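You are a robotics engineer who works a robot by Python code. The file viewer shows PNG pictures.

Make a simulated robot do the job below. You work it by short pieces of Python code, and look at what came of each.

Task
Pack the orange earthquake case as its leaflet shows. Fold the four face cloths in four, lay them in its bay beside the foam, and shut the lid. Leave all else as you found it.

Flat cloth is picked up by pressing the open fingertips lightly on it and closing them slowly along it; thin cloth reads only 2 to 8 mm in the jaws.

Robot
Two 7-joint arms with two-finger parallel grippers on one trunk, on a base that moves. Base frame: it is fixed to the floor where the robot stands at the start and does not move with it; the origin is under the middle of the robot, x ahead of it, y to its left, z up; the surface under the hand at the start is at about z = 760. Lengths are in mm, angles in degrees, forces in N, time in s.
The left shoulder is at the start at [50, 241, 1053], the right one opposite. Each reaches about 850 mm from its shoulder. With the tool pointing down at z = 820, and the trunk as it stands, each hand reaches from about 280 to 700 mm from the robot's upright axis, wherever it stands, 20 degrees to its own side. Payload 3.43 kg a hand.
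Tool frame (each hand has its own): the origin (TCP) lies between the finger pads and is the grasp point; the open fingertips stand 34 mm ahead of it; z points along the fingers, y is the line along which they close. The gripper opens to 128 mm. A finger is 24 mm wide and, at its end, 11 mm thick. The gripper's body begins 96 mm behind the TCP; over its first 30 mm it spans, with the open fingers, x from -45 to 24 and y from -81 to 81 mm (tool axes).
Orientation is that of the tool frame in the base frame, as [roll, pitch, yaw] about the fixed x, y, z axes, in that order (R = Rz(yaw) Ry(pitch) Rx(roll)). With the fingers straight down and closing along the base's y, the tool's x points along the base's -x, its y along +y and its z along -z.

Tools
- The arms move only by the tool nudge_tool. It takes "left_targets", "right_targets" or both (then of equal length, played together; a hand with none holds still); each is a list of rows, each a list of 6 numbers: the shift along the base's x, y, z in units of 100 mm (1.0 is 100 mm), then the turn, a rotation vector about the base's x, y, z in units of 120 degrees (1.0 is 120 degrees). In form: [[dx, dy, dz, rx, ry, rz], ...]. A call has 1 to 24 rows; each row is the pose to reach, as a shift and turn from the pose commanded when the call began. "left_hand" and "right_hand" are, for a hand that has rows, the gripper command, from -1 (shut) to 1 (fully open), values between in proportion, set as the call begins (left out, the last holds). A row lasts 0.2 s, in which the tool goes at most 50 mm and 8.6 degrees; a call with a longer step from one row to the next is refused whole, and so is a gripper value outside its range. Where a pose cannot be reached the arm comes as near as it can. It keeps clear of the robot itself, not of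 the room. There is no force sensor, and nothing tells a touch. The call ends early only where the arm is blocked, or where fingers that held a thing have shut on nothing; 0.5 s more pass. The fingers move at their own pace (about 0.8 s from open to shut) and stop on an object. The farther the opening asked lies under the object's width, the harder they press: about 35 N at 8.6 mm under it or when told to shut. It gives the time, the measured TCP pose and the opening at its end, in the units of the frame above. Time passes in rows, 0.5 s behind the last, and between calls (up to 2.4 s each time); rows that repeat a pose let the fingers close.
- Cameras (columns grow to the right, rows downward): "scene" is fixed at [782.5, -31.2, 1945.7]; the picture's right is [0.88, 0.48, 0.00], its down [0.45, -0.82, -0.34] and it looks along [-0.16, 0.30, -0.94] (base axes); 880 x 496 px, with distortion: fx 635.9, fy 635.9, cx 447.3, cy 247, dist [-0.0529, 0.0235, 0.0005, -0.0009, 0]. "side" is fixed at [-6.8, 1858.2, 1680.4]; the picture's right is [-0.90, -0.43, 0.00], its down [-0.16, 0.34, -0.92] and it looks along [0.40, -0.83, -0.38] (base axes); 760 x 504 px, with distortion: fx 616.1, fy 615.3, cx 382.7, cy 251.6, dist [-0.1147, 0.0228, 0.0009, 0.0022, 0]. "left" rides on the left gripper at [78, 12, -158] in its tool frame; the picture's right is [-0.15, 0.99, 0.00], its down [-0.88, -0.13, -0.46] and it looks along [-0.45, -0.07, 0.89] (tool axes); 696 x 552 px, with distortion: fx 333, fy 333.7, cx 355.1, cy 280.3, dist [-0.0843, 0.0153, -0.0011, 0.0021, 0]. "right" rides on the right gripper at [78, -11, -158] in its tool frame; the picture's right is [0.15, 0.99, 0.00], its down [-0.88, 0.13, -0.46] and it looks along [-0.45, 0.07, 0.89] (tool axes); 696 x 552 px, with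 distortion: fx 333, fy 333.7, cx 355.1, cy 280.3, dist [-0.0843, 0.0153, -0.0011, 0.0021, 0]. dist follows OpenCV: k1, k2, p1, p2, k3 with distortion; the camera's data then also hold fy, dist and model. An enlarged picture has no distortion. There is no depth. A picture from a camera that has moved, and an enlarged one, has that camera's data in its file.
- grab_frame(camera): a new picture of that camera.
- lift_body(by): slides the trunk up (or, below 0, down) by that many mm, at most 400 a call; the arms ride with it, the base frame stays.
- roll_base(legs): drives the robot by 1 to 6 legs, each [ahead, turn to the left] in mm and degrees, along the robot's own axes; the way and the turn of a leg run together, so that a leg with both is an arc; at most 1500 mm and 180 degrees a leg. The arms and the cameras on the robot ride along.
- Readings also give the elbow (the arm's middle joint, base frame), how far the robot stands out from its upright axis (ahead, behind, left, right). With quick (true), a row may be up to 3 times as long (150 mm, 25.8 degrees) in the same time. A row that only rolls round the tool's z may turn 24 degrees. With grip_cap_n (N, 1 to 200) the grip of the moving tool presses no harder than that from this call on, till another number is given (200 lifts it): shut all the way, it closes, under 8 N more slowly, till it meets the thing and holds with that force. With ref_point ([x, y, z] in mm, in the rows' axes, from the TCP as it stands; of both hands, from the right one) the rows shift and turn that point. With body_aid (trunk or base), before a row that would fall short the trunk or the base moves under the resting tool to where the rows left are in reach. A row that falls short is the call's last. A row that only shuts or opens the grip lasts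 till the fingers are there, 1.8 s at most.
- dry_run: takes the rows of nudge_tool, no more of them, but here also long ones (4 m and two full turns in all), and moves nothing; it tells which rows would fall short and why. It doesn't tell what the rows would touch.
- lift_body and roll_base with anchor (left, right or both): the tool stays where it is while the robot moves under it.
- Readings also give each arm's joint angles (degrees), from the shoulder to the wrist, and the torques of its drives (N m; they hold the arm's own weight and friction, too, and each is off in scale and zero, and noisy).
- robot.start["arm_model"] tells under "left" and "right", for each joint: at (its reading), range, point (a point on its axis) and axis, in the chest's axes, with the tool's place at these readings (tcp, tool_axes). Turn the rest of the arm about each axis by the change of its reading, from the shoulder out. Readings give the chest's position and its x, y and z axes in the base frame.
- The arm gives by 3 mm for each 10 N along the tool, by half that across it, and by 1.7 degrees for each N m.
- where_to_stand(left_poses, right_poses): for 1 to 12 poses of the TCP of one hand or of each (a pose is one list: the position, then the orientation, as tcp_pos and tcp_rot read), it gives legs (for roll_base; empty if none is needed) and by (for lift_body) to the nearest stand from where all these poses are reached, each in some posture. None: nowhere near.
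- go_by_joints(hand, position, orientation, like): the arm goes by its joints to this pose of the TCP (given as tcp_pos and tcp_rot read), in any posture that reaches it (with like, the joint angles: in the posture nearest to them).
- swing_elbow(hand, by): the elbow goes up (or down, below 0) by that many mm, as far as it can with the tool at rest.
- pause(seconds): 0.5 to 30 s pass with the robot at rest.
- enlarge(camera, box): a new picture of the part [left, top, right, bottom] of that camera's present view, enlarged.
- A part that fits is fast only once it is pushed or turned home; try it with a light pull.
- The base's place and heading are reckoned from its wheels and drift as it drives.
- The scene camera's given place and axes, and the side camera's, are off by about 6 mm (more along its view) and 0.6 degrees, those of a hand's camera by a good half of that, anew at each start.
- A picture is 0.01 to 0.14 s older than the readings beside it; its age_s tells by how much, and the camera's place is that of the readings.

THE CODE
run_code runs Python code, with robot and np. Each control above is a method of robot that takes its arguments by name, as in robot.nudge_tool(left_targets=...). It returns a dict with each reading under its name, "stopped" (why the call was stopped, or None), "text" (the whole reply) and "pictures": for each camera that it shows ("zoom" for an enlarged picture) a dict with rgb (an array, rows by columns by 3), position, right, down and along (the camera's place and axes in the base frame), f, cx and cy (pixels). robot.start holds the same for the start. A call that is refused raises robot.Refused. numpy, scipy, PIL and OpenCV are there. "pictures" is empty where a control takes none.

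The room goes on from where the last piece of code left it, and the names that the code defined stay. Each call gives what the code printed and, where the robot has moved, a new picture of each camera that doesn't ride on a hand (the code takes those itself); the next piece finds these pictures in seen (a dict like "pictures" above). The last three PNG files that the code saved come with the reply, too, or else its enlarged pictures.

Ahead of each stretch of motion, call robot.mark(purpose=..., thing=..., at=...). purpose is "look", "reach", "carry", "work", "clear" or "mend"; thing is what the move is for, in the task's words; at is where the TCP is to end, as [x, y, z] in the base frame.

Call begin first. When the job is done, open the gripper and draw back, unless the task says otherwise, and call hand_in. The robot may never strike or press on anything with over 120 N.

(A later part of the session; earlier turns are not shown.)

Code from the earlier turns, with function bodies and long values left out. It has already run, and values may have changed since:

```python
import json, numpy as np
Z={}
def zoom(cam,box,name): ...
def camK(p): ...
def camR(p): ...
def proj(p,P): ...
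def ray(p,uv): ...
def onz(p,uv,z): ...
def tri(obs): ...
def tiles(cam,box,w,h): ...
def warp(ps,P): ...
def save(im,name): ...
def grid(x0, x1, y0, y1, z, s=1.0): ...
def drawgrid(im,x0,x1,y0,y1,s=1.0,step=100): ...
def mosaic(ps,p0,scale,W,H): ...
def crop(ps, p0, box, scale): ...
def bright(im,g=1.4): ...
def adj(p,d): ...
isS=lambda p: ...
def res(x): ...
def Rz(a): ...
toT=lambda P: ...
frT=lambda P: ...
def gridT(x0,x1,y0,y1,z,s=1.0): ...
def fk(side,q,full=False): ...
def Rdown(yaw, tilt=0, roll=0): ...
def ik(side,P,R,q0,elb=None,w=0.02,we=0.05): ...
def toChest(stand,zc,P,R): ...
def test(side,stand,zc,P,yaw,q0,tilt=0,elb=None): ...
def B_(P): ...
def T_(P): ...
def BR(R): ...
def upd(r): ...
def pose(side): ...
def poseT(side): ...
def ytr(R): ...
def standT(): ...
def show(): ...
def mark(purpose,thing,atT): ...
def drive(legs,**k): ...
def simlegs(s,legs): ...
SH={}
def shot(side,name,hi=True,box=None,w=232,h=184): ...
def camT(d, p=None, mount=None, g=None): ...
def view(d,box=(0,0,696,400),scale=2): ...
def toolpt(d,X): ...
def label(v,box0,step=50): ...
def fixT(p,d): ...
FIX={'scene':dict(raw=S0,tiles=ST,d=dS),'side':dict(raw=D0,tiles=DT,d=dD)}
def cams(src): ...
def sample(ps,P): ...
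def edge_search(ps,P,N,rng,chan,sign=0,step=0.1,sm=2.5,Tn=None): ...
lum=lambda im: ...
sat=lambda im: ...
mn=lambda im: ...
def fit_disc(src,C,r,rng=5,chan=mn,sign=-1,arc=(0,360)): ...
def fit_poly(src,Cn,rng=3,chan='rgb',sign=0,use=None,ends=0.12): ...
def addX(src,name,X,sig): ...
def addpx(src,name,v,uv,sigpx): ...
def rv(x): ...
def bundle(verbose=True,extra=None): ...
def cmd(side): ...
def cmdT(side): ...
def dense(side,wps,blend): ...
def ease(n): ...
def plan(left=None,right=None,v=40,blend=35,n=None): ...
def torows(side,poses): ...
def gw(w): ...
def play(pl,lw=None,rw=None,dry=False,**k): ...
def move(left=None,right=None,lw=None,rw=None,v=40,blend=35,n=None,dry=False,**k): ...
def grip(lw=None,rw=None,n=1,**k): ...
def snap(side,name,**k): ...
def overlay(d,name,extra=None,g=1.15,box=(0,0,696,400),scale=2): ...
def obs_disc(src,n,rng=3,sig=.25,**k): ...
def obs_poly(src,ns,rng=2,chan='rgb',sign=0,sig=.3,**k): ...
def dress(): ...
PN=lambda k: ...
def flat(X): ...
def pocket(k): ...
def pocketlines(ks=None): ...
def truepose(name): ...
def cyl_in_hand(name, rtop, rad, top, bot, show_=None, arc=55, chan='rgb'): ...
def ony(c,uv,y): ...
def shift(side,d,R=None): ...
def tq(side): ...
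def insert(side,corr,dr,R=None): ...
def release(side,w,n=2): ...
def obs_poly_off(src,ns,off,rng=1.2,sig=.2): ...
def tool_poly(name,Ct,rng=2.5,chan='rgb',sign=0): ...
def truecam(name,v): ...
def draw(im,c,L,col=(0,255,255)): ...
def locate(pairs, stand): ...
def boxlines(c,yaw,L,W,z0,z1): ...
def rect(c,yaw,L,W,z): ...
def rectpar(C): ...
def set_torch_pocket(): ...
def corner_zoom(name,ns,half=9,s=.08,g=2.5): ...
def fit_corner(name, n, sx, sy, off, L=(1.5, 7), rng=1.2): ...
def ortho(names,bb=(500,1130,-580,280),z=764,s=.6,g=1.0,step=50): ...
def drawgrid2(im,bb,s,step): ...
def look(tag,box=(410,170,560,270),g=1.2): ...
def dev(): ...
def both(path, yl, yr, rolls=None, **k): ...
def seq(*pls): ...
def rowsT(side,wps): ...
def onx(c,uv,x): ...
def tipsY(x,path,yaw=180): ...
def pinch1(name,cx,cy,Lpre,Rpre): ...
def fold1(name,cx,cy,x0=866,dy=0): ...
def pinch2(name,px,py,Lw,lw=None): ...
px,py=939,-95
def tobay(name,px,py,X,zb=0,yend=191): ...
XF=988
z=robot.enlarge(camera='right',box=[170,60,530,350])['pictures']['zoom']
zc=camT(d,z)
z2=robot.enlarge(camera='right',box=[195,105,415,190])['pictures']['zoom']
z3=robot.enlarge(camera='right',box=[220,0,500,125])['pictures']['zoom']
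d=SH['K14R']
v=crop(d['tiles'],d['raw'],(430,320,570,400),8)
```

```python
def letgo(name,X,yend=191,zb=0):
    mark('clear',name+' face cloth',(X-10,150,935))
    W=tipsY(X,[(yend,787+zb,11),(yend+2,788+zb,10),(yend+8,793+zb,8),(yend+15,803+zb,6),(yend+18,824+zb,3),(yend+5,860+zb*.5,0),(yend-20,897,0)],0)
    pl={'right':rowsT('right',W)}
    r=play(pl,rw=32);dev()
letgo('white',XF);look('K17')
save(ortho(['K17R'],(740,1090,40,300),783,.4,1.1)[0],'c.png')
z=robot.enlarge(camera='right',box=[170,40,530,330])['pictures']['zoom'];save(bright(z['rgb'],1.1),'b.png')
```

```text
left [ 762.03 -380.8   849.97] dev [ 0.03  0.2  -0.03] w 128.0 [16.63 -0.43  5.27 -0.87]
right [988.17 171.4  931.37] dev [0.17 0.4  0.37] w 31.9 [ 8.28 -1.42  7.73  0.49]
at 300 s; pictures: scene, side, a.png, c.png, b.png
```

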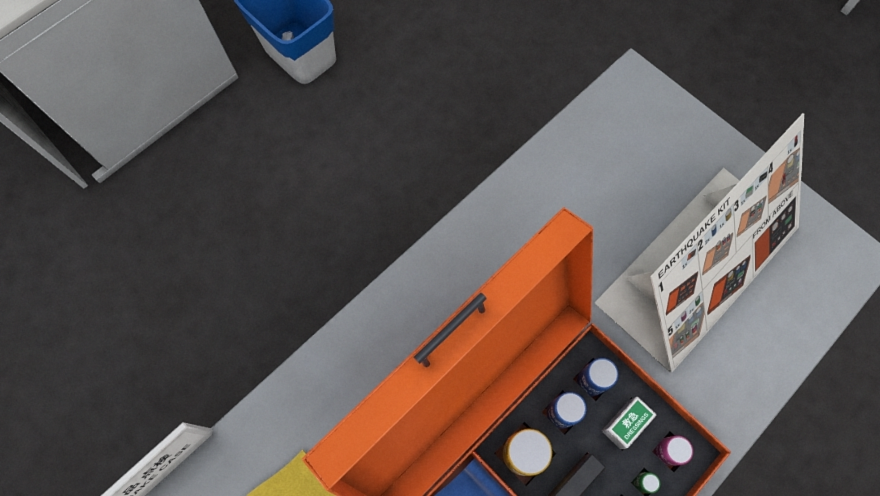

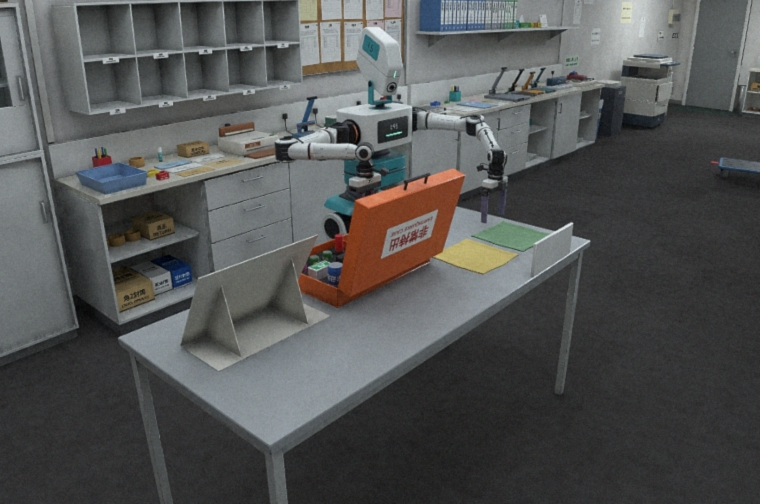

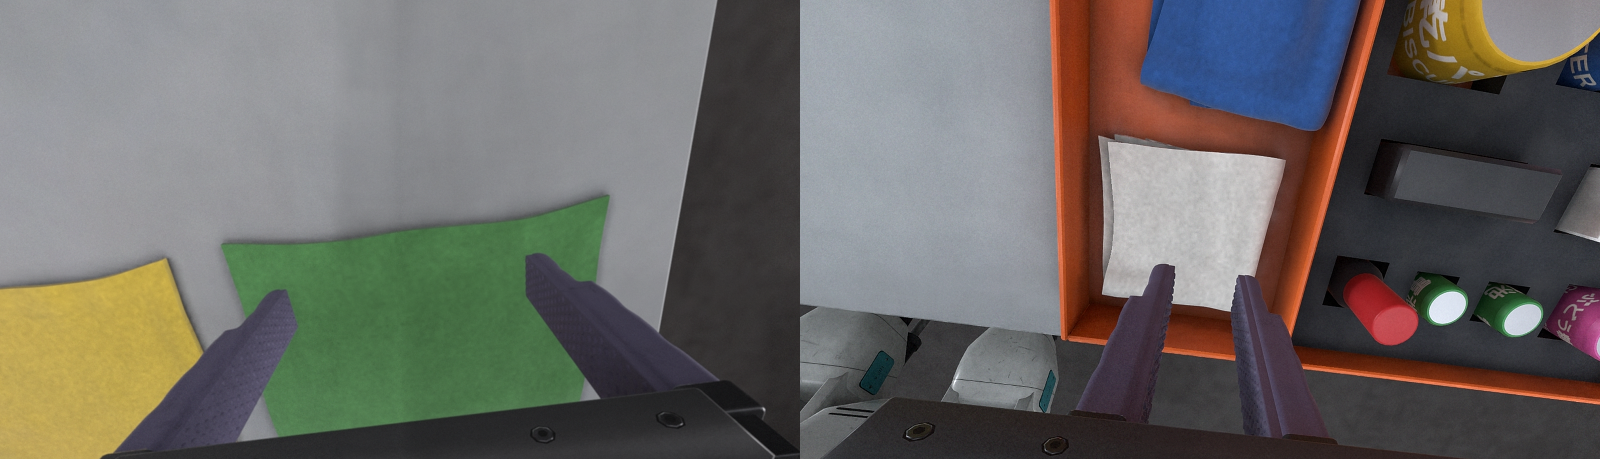

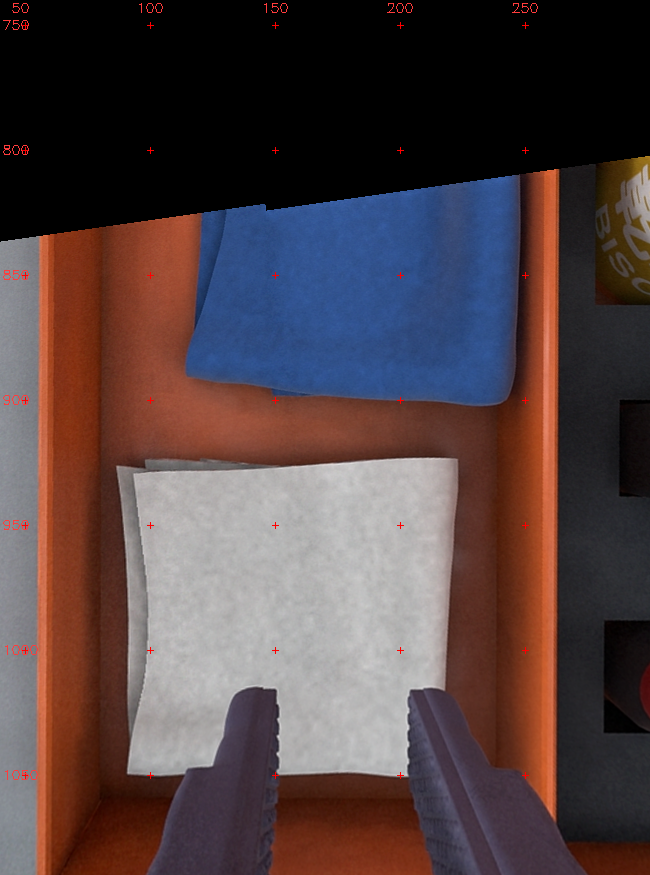

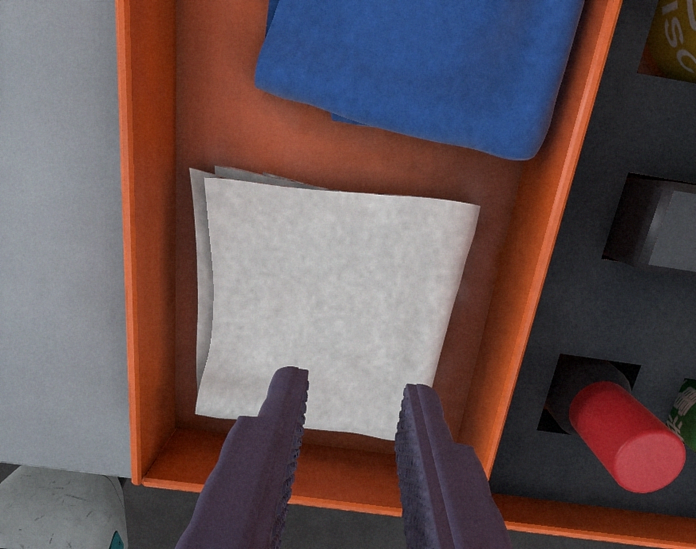

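```python
Rw=[((900,20,915),Rdown(0)),((775,-88,860),Rdown(0)),((762,-93,835),None),((762,-93,810),None)]
pl=plan([((762,-381,810),None)],Rw,blend=15)
for s,y,yw in(('left',-381,180),('right',-93,0)): pl[s]+=rowsT(s,[((762,y,801),Rdown(yw)),((762,y,796),Rdown(yw))])
t=play(pl,dry=True)
if 'every row' in t:
    mark('reach','green and yellow face cloths',(762,-93,797))
    play(pl,rw=128);dev()
    mark('work','green and yellow face cloths',(977,-93,797))
    move([((977,-381,796),None)],[((977,-93,796),None)],v=22);dev();look('K18')
```

```text
dry 14 every row is in reach
left [ 761.97 -380.93  797.97] dev [-0.03  0.07  1.97] w 128.0 [14.85  0.    4.16 -0.5 ]
right [761.77 -92.62 797.67] dev [-0.23  0.38  1.67] w 128.0 [20.01 -2.05  5.77  0.92]
left [ 975.77 -380.18  797.77] dev [-1.23  0.82  1.77] w 128.0 [ 9.26 -1.25  3.97  0.85]
right [975.77 -93.19 797.57] dev [-1.23 -0.19  1.57] w 128.0 [12.2  -0.75  5.58  1.72]
at 306 s; pictures: scene, side, a.png, b.png
```

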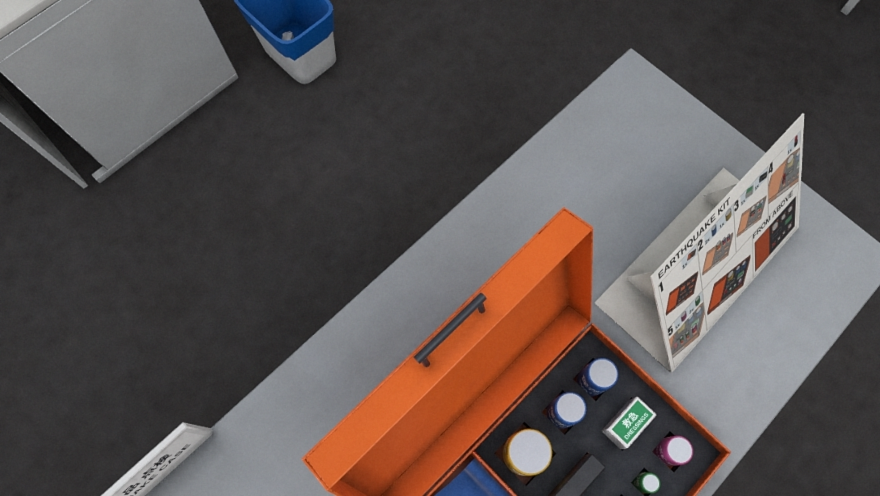

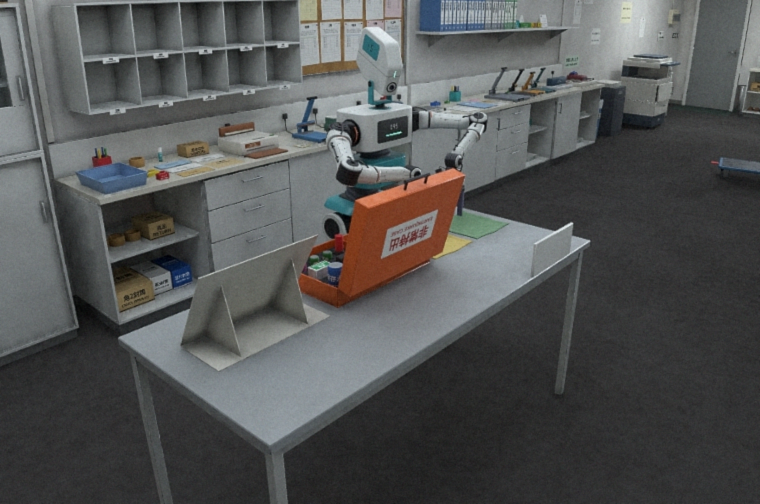

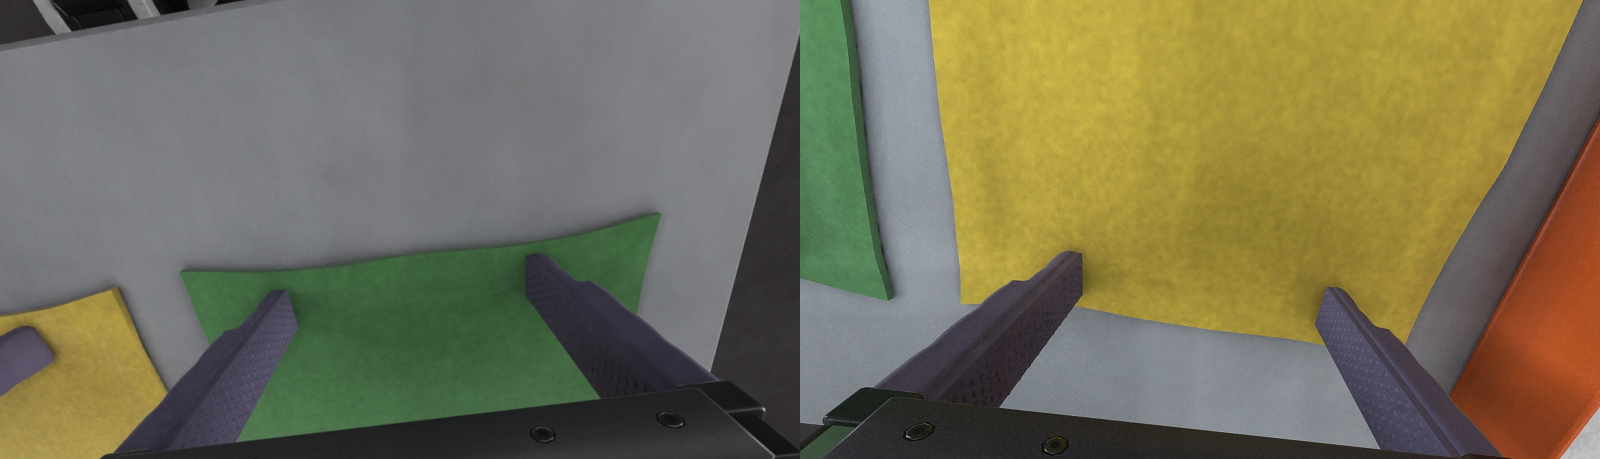

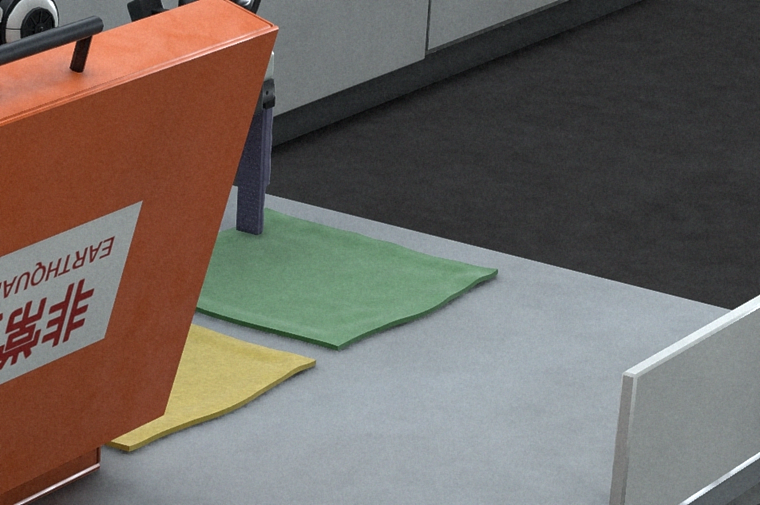

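```python
o=ortho(['K18L','K18R'],(720,1060,-560,80),764,.5)
zc=fixT(Z['K18'],FIX['side']['d']);zc0=fixT(Z['K3'],FIX['side']['d'])
print('green far corners',onz(zc,[(497,268),(339,344)],764),'yellow',onz(zc,[(315,361),(130,447)],764))
print('before: green',onz(zc0,[(570,409),(466,257),(305,333)],764),'yellow',onz(zc0,[(547,426),(282,345)],764))
save(np.vstack(o),'a.png')
```

```text
green far corners [[ 751.06 -497.52  764.  ]
 [ 753.12 -249.32  764.  ]] yellow [[ 746.61 -204.1   764.  ]
 [ 752.6    38.43  764.  ]]
before: green [[ 539.04 -249.22  764.  ]
 [ 786.8  -504.73  764.  ]
 [ 788.49 -252.13  764.  ]] yellow [[ 535.1  -206.82  764.  ]
 [ 787.23 -216.47  764.  ]]
at 306 s; pictures: a.png
```

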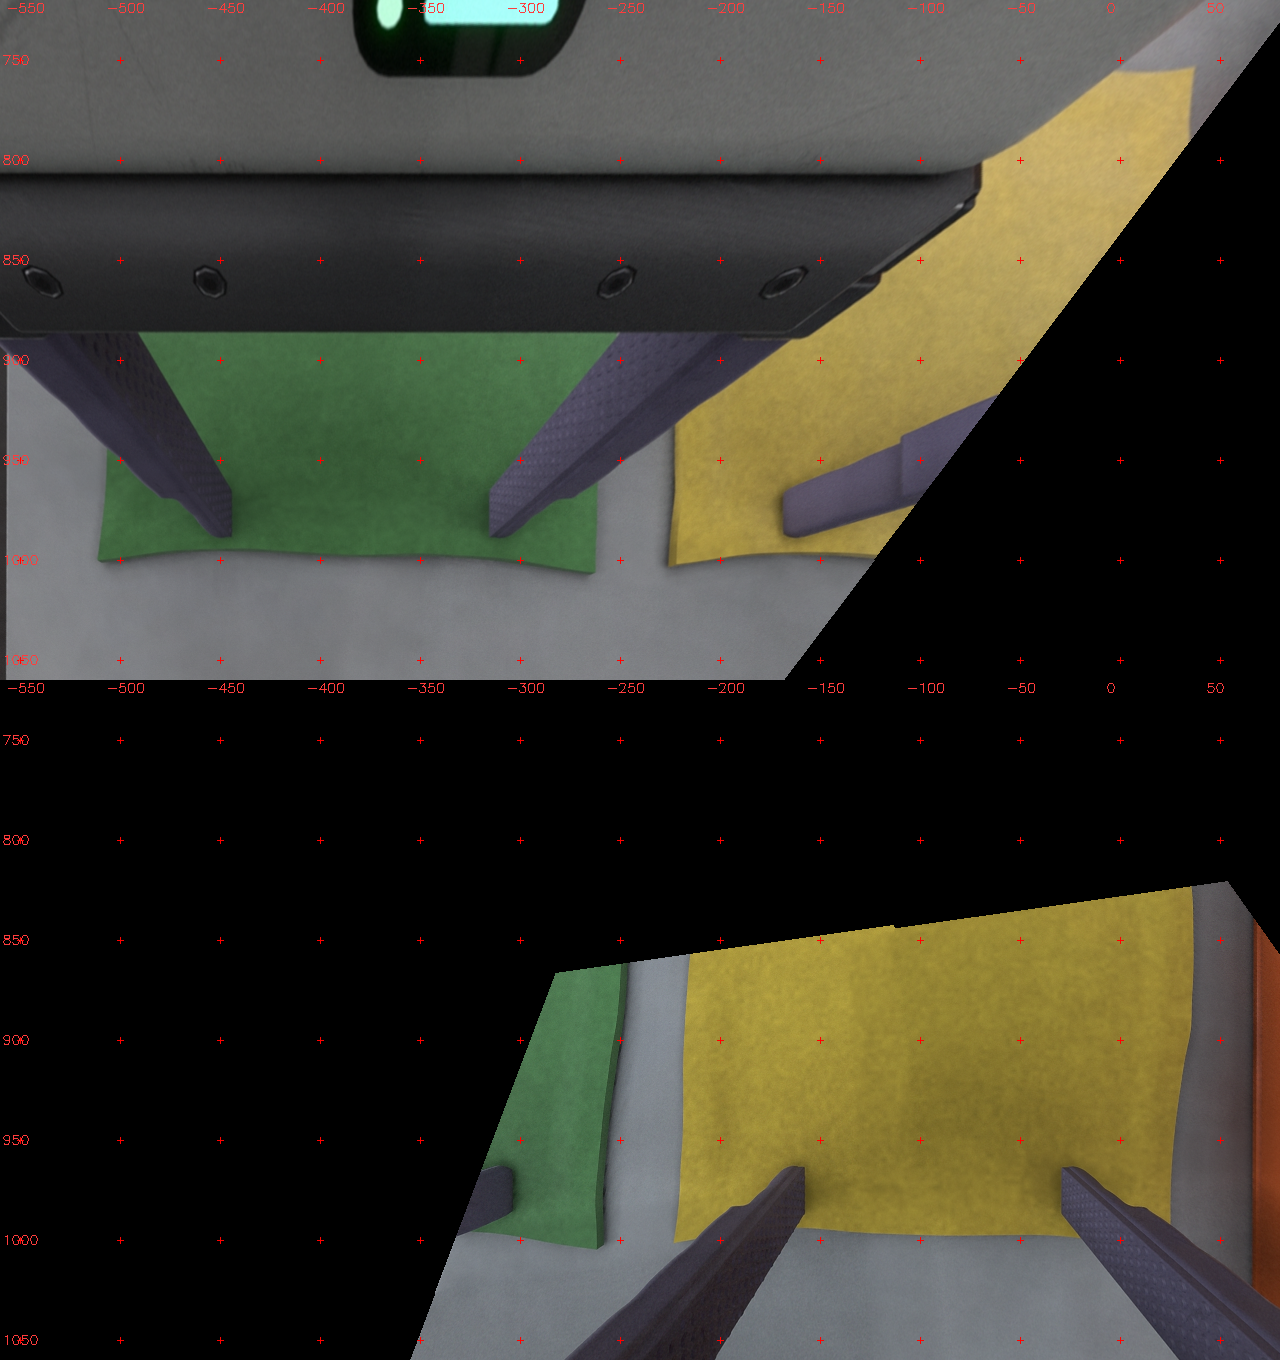

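```python
def pinch1(name,cx,cy,Lpre,Rpre,sk=2.0):
    xl,xr=cx-sk,cx+sk
    Lw=Lpre+[((xl,cy-100,842),Rdown(90)),((xl,cy-100,810),None)]
    Rw=Rpre+[((xr,cy+100,842),Rdown(90)),((xr,cy+100,810),None)]
    pl=plan(Lw,Rw,blend=18);print('gap',min(np.linalg.norm(l[0]-r[0]) for l,r in zip(pl['left'],pl['right'])))
    for s,x,y in(('left',xl,cy-100),('right',xr,cy+100)): pl[s]+=rowsT(s,[((x,y,800),Rdown(90)),((x,y,795.3),Rdown(90))])
    t=play(pl,dry=True)
    if 'every row' not in t: return False
    mark('reach',name+' face cloth',(xr,cy+100,797))
    r=play(pl,lw=48,rw=48);dev()
    if r['stopped']: return False
    mark('work',name+' face cloth',(xr,cy+100,797))
    grip(lw=0,rw=0,grip_cap_n=25);dev();return True
mark('clear','green and yellow face cloths',(977,-93,830))
move([((976,-381,830),None)],[((976,-93,830),None)],n=2)
cx,cy=870.5,-93
ok=pinch1('yellow',cx,cy,[((915,-270,860),Rdown(125))],[((915,-25,860),Rdown(55))]);look('K19')
```

```text
gap 200.0399960007996
dry 16 every row is in reach
left [ 868.57 -192.23  797.87] dev [0.07 0.77 2.57] w 47.9 [13.23 -1.21  4.36 -0.18]
right [872.31   7.21 797.47] dev [-0.19  0.21  2.17] w 48.1 [14.36 -1.13  6.5   0.98]
off by left [0.15 1.69 2.57]
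off by right [-0.6  -0.64  3.07]
left [ 868.01 -191.37  797.87] dev [-0.49  1.63  2.57] w 5.0 [12.38 -0.29  3.08 -0.44]
right [872.18   6.19 798.37] dev [-0.32 -0.81  3.07] w 4.9 [13.5  -0.47  5.45  0.81]
at 313 s; pictures: scene, side, a.png, b.png
```

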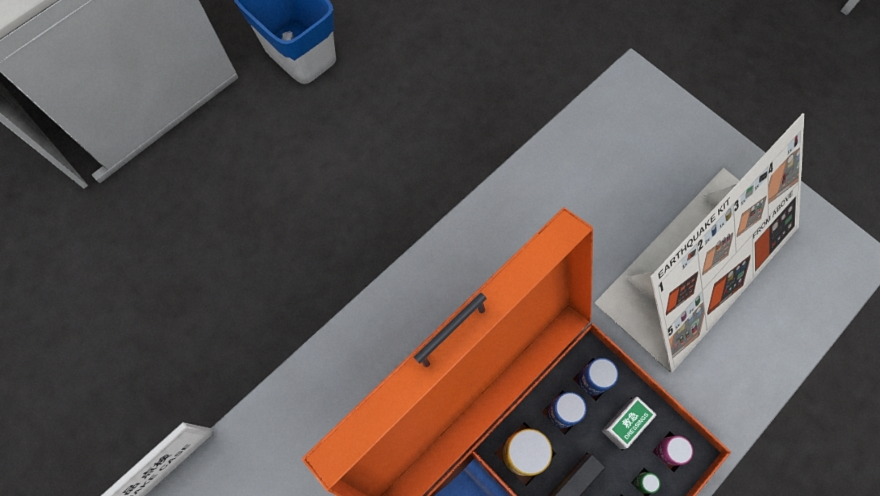

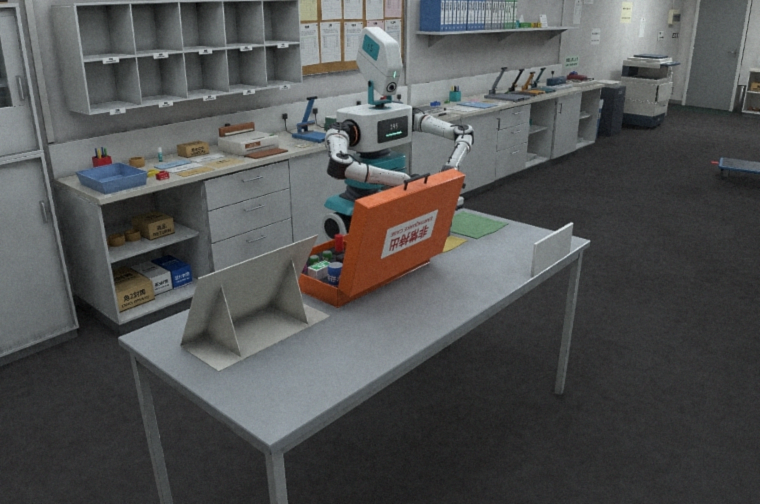

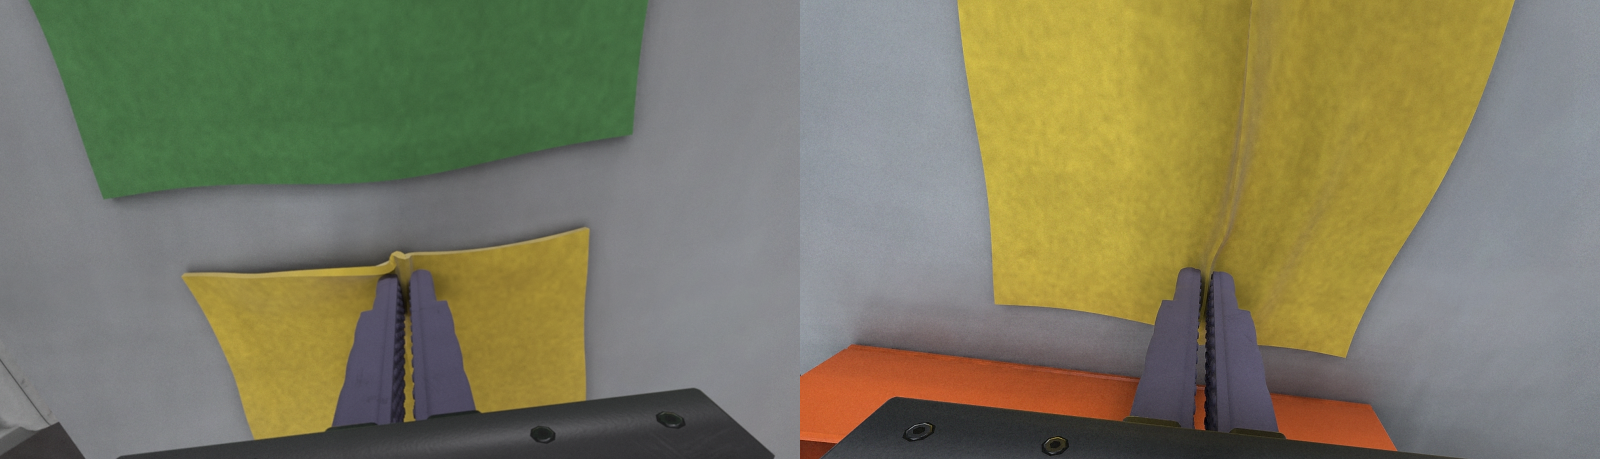

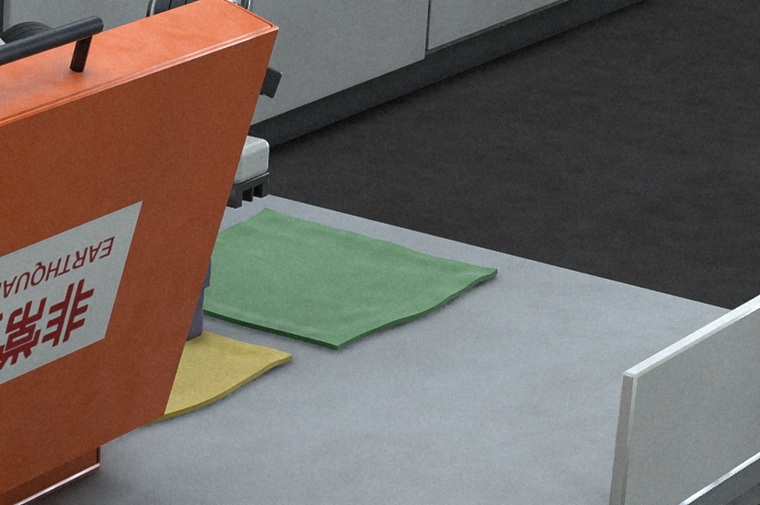

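```python
def flaps(tag,uL,uR):
    for s,uv in(('L',uL),('R',uR)):
        d=SH[tag+s];P=onz(camT(d,d['v']),uv,765);p=T_(d['pose'][0]);print(tag,s,'near %.1f far %.1f'%(P[0,0]-p[0],p[0]-P[1,0]),P[:,1])
flaps('K4',[(197,262),(611,216)],[(211,295),(569,352)])
flaps('K13',[(199,259),(594,220)],[(186,295),(559,352)])
flaps('K19',[(183,273),(588,227)],[(194,303),(546,357)])
z=robot.enlarge(camera='left',box=[290,190,410,285])['pictures']['zoom'];z2=robot.enlarge(camera='right',box=[290,150,440,270])['pictures']['zoom'];save(bright(np.hstack([z['rgb'],z2['rgb']]),1.3),'a.png')
```

```text
K4 L near 105.4 far 106.3 [-513.53 -506.61]
K4 R near 102.5 far 100.3 [-265.03 -257.69]
K13 L near 104.7 far 97.8 [-226.63 -217.12]
K13 R near 114.5 far 94.3 [24.01 31.32]
K19 L near 115.7 far 95.0 [-220.5 -213.1]
K19 R near 111.4 far 88.3 [28.96 35.82]
at 313 s; pictures: a.png
```

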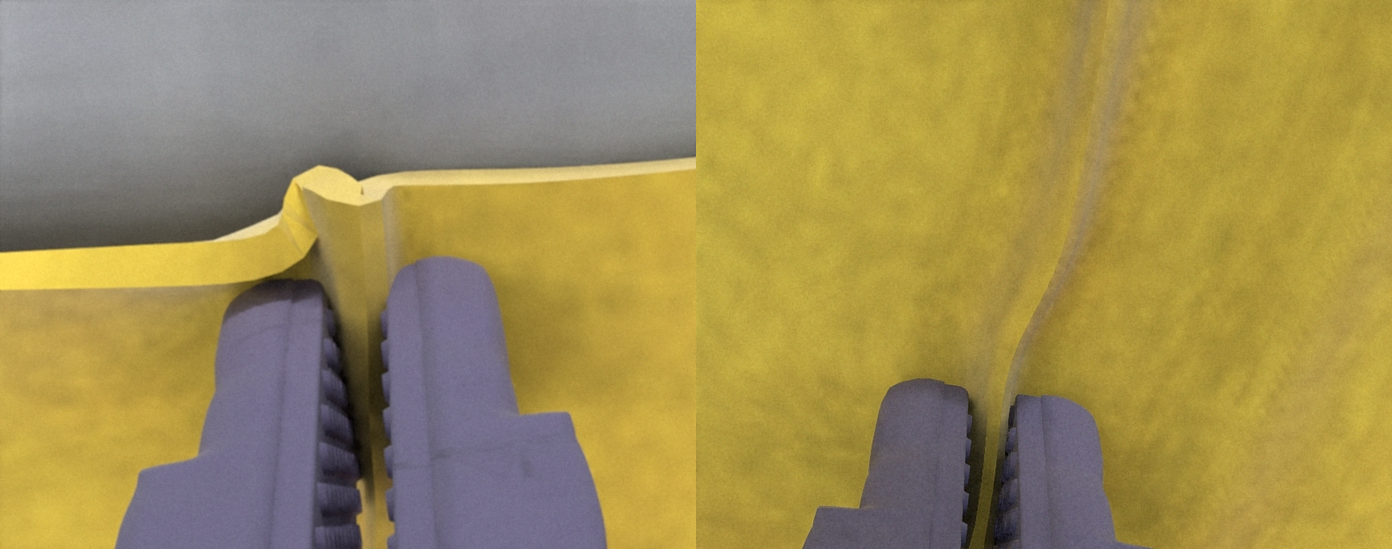

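```python
ok=fold1('yellow',cx,cy,x0=860);look('K20')
save(np.hstack([SH['yellowhang'+s]['raw']['rgb'] for s in('left','right')]),'b.png')
save(np.hstack(ortho(['K20L','K20R'],(780,1130,-290,110),769,.5)),'c.png')
```

```text
left [ 859.6  -192.66  921.97] dev [-0.4   0.34 -0.03] w 4.9 [14.35  1.26  5.2  -1.08]
right [859.42   6.63 921.87] dev [-0.58 -0.37 -0.13] w 4.9 [17.76 -1.07  8.14 -0.13]
dry 17 every row is in reach
left [ 985.43 -192.71  807.47] dev [-0.4   0.29  0.41] w 4.7 [10.87  0.52  4.95 -0.02]
right [986.13   6.82 806.67] dev [ 0.3  -0.18 -0.39] w 4.7 [10.8   0.44  5.72  2.39]
at 321 s; pictures: scene, side, a.png, b.png, c.png
```

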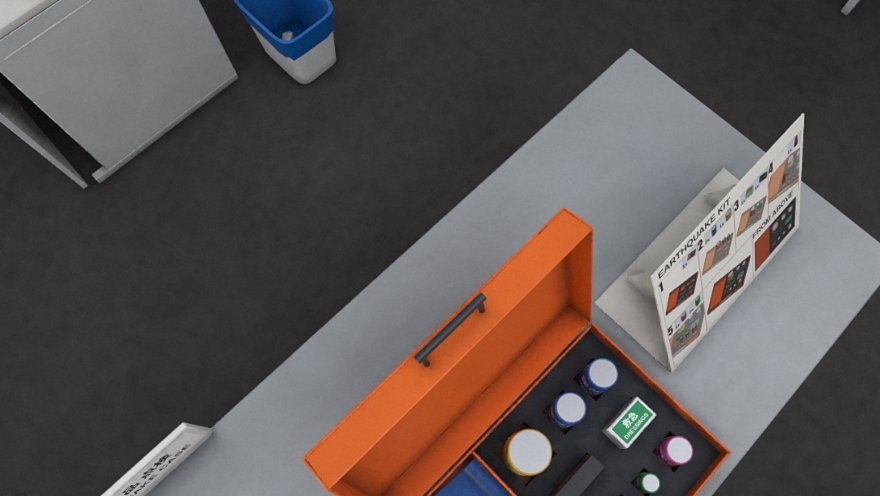

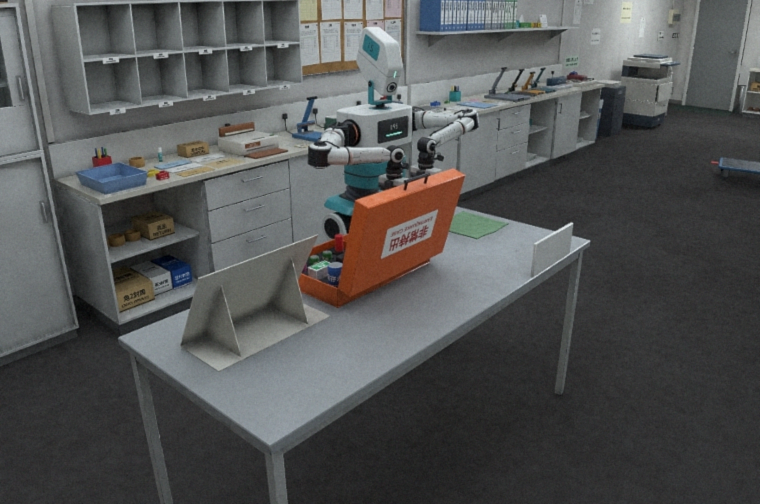

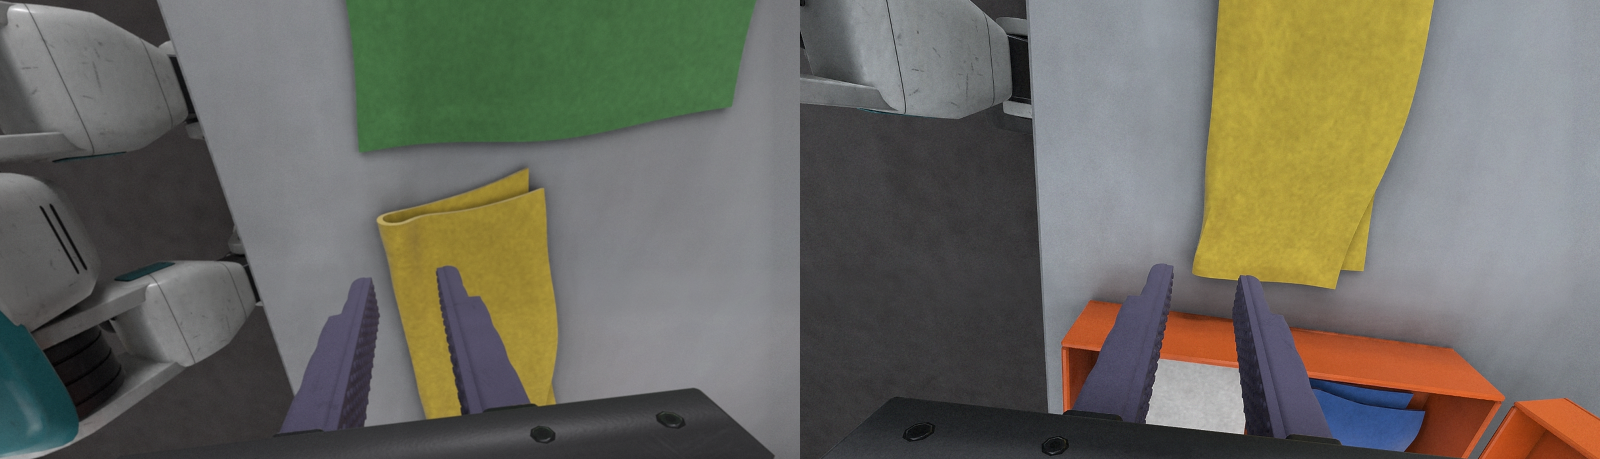

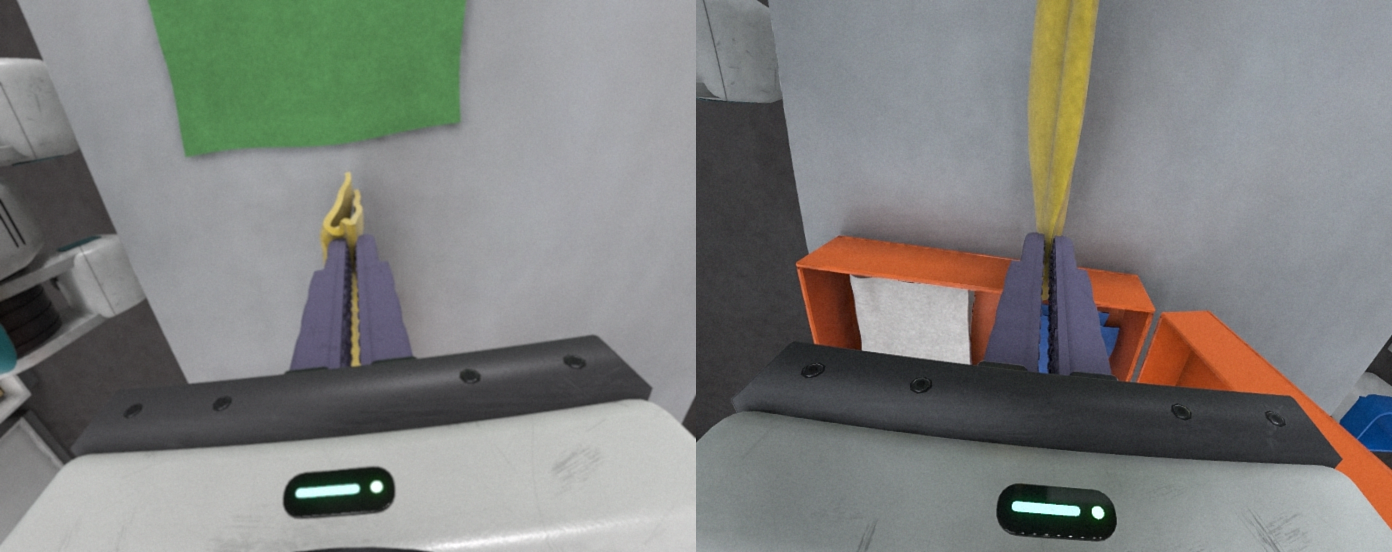

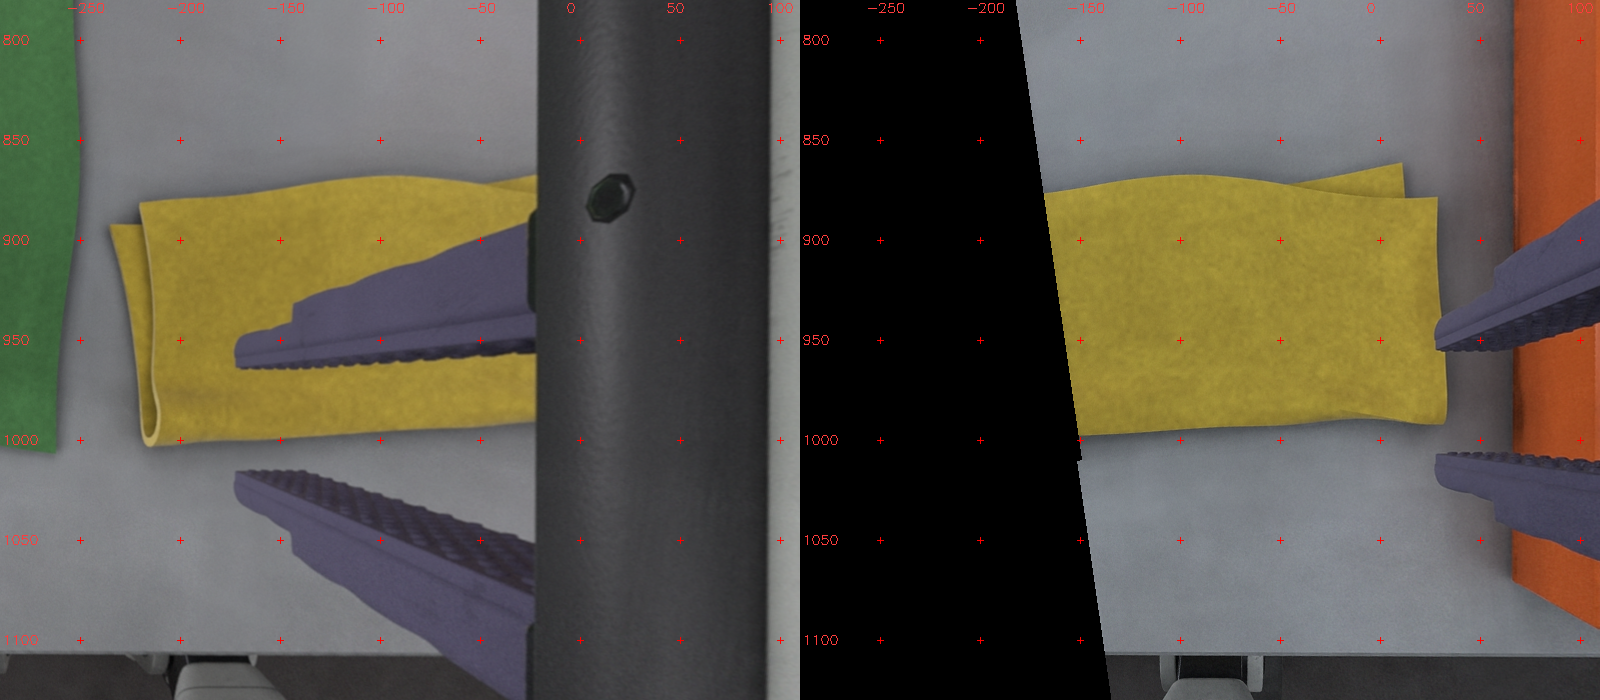

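```python
def pinch2(name,px,py,Lw,lw=None,yaw=0):
    p=cmdT('right')[0]
    Rw=[(((p[0]+px)/2,(p[1]+py)/2,880),Rdown(45)),((px,py,835),Rdown(yaw)),((px,py,814),None)]
    pl=plan(Lw,Rw,blend=15);print('gap',min(np.linalg.norm(l[0]-r[0]) for l,r in zip(pl['left'],pl['right'])))
    pl['right']+=rowsT('right',[((px,py,803),Rdown(yaw)),((px,py,797.3),Rdown(yaw))]);pl['left']+=[pl['left'][-1]]*2
    t=play(pl,dry=True)
    if 'every row' not in t: return False
    mark('reach',name+' face cloth',(px,py,800))
    r=play(pl,rw=60,lw=lw);dev()
    if r['stopped']: return False
    mark('work',name+' face cloth',(px,py,800))
    grip(rw=0,grip_cap_n=25);dev();return True
px,py=933,-105
ok=pinch2('yellow',px,py,[((930,-380,900),Rdown(90)),((875,-481,880),Rdown(90))],lw=48,yaw=3.5);look('K21')
```

```text
gap 208.6937325808995
dry 15 every row is in reach
left [ 875.68 -481.15  880.17] dev [ 0.68 -0.15  0.17] w 47.7 [12.85 -1.57  6.21 -0.22]
right [ 932.97 -105.16  800.17] dev [-0.03 -0.16  2.87] w 59.6 [14.34 -1.22  5.5   1.32]
off by right [-0.99 -0.54  3.07]
left [ 875.6  -480.96  880.17] dev [0.6  0.04 0.17] w 47.7 [12.75 -1.48  5.98 -0.42]
right [ 932.28 -105.86  800.37] dev [-0.72 -0.86  3.07] w 9.4 [12.97 -0.59  5.66  1.17]
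at 326 s; pictures: scene, side, a.png, b.png
```

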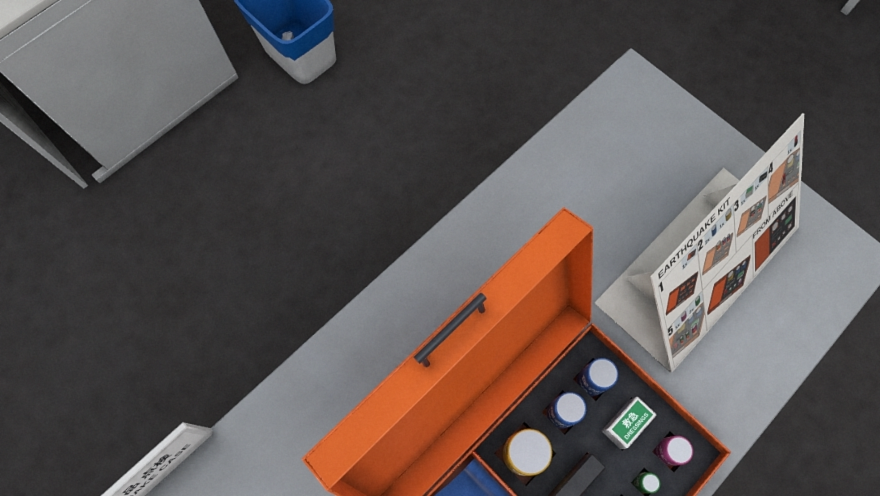

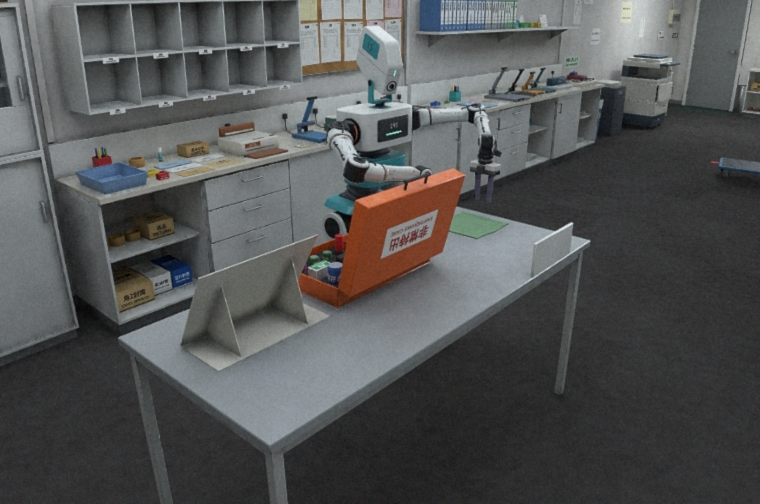

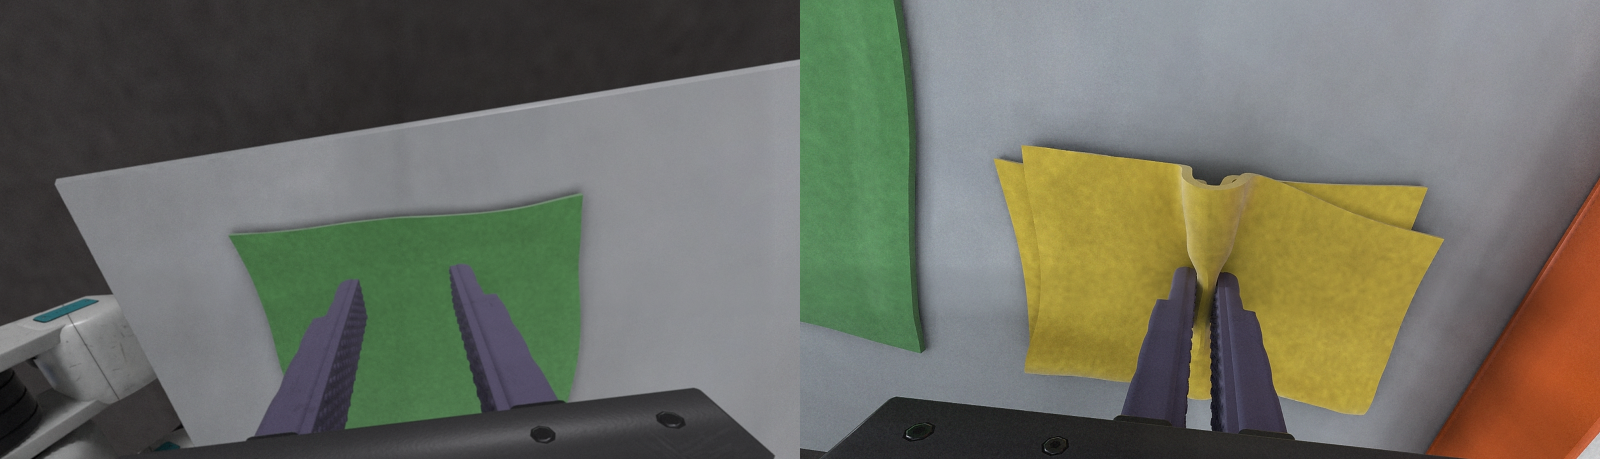

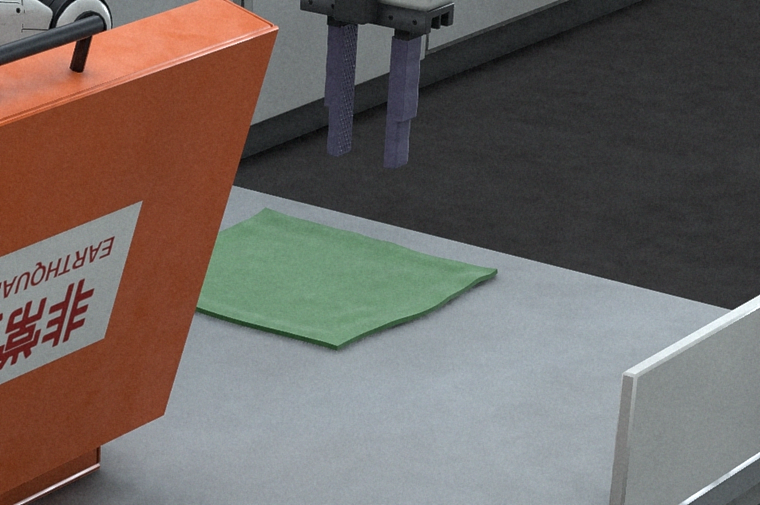

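```python
XB=838
ok=tobay('yellow',px,py,XB,zb=18,yend=203);show();look('K22')
z=robot.enlarge(camera='right',box=[170,60,530,350])['pictures']['zoom'];save(bright(z['rgb'],1.1),'b.png')
```

```text
dry 23 every row is in reach
left [ 874.86 -480.72  879.67] dev [-0.14  0.28 -0.33] w 47.7 [12.57 -1.77  6.04 -0.37]
right [837.96 209.44 838.27] dev [-0.04 -0.04 -0.1 ] w 9.0 [16.48  0.62  8.03  0.4 ]
t 330.9 stopped None stand [1334.76 -228.82  179.85] 1162.874524962886
left [ 874.86 -480.72  879.67] [89.77 -0.1   0.  ] w 47.7 q [  98.   50. -109.  103.   92.  -77.  -39.] elb [1073. -696. 1185.]
right [837.96 209.44 838.27] [  0.17  -0.   -10.9 ] w 9.0 q [ 74.  63. -83.  72. -84.  79.   7.] elb [1133.  280. 1121.]
at 331 s; pictures: scene, side, a.png, b.png
```

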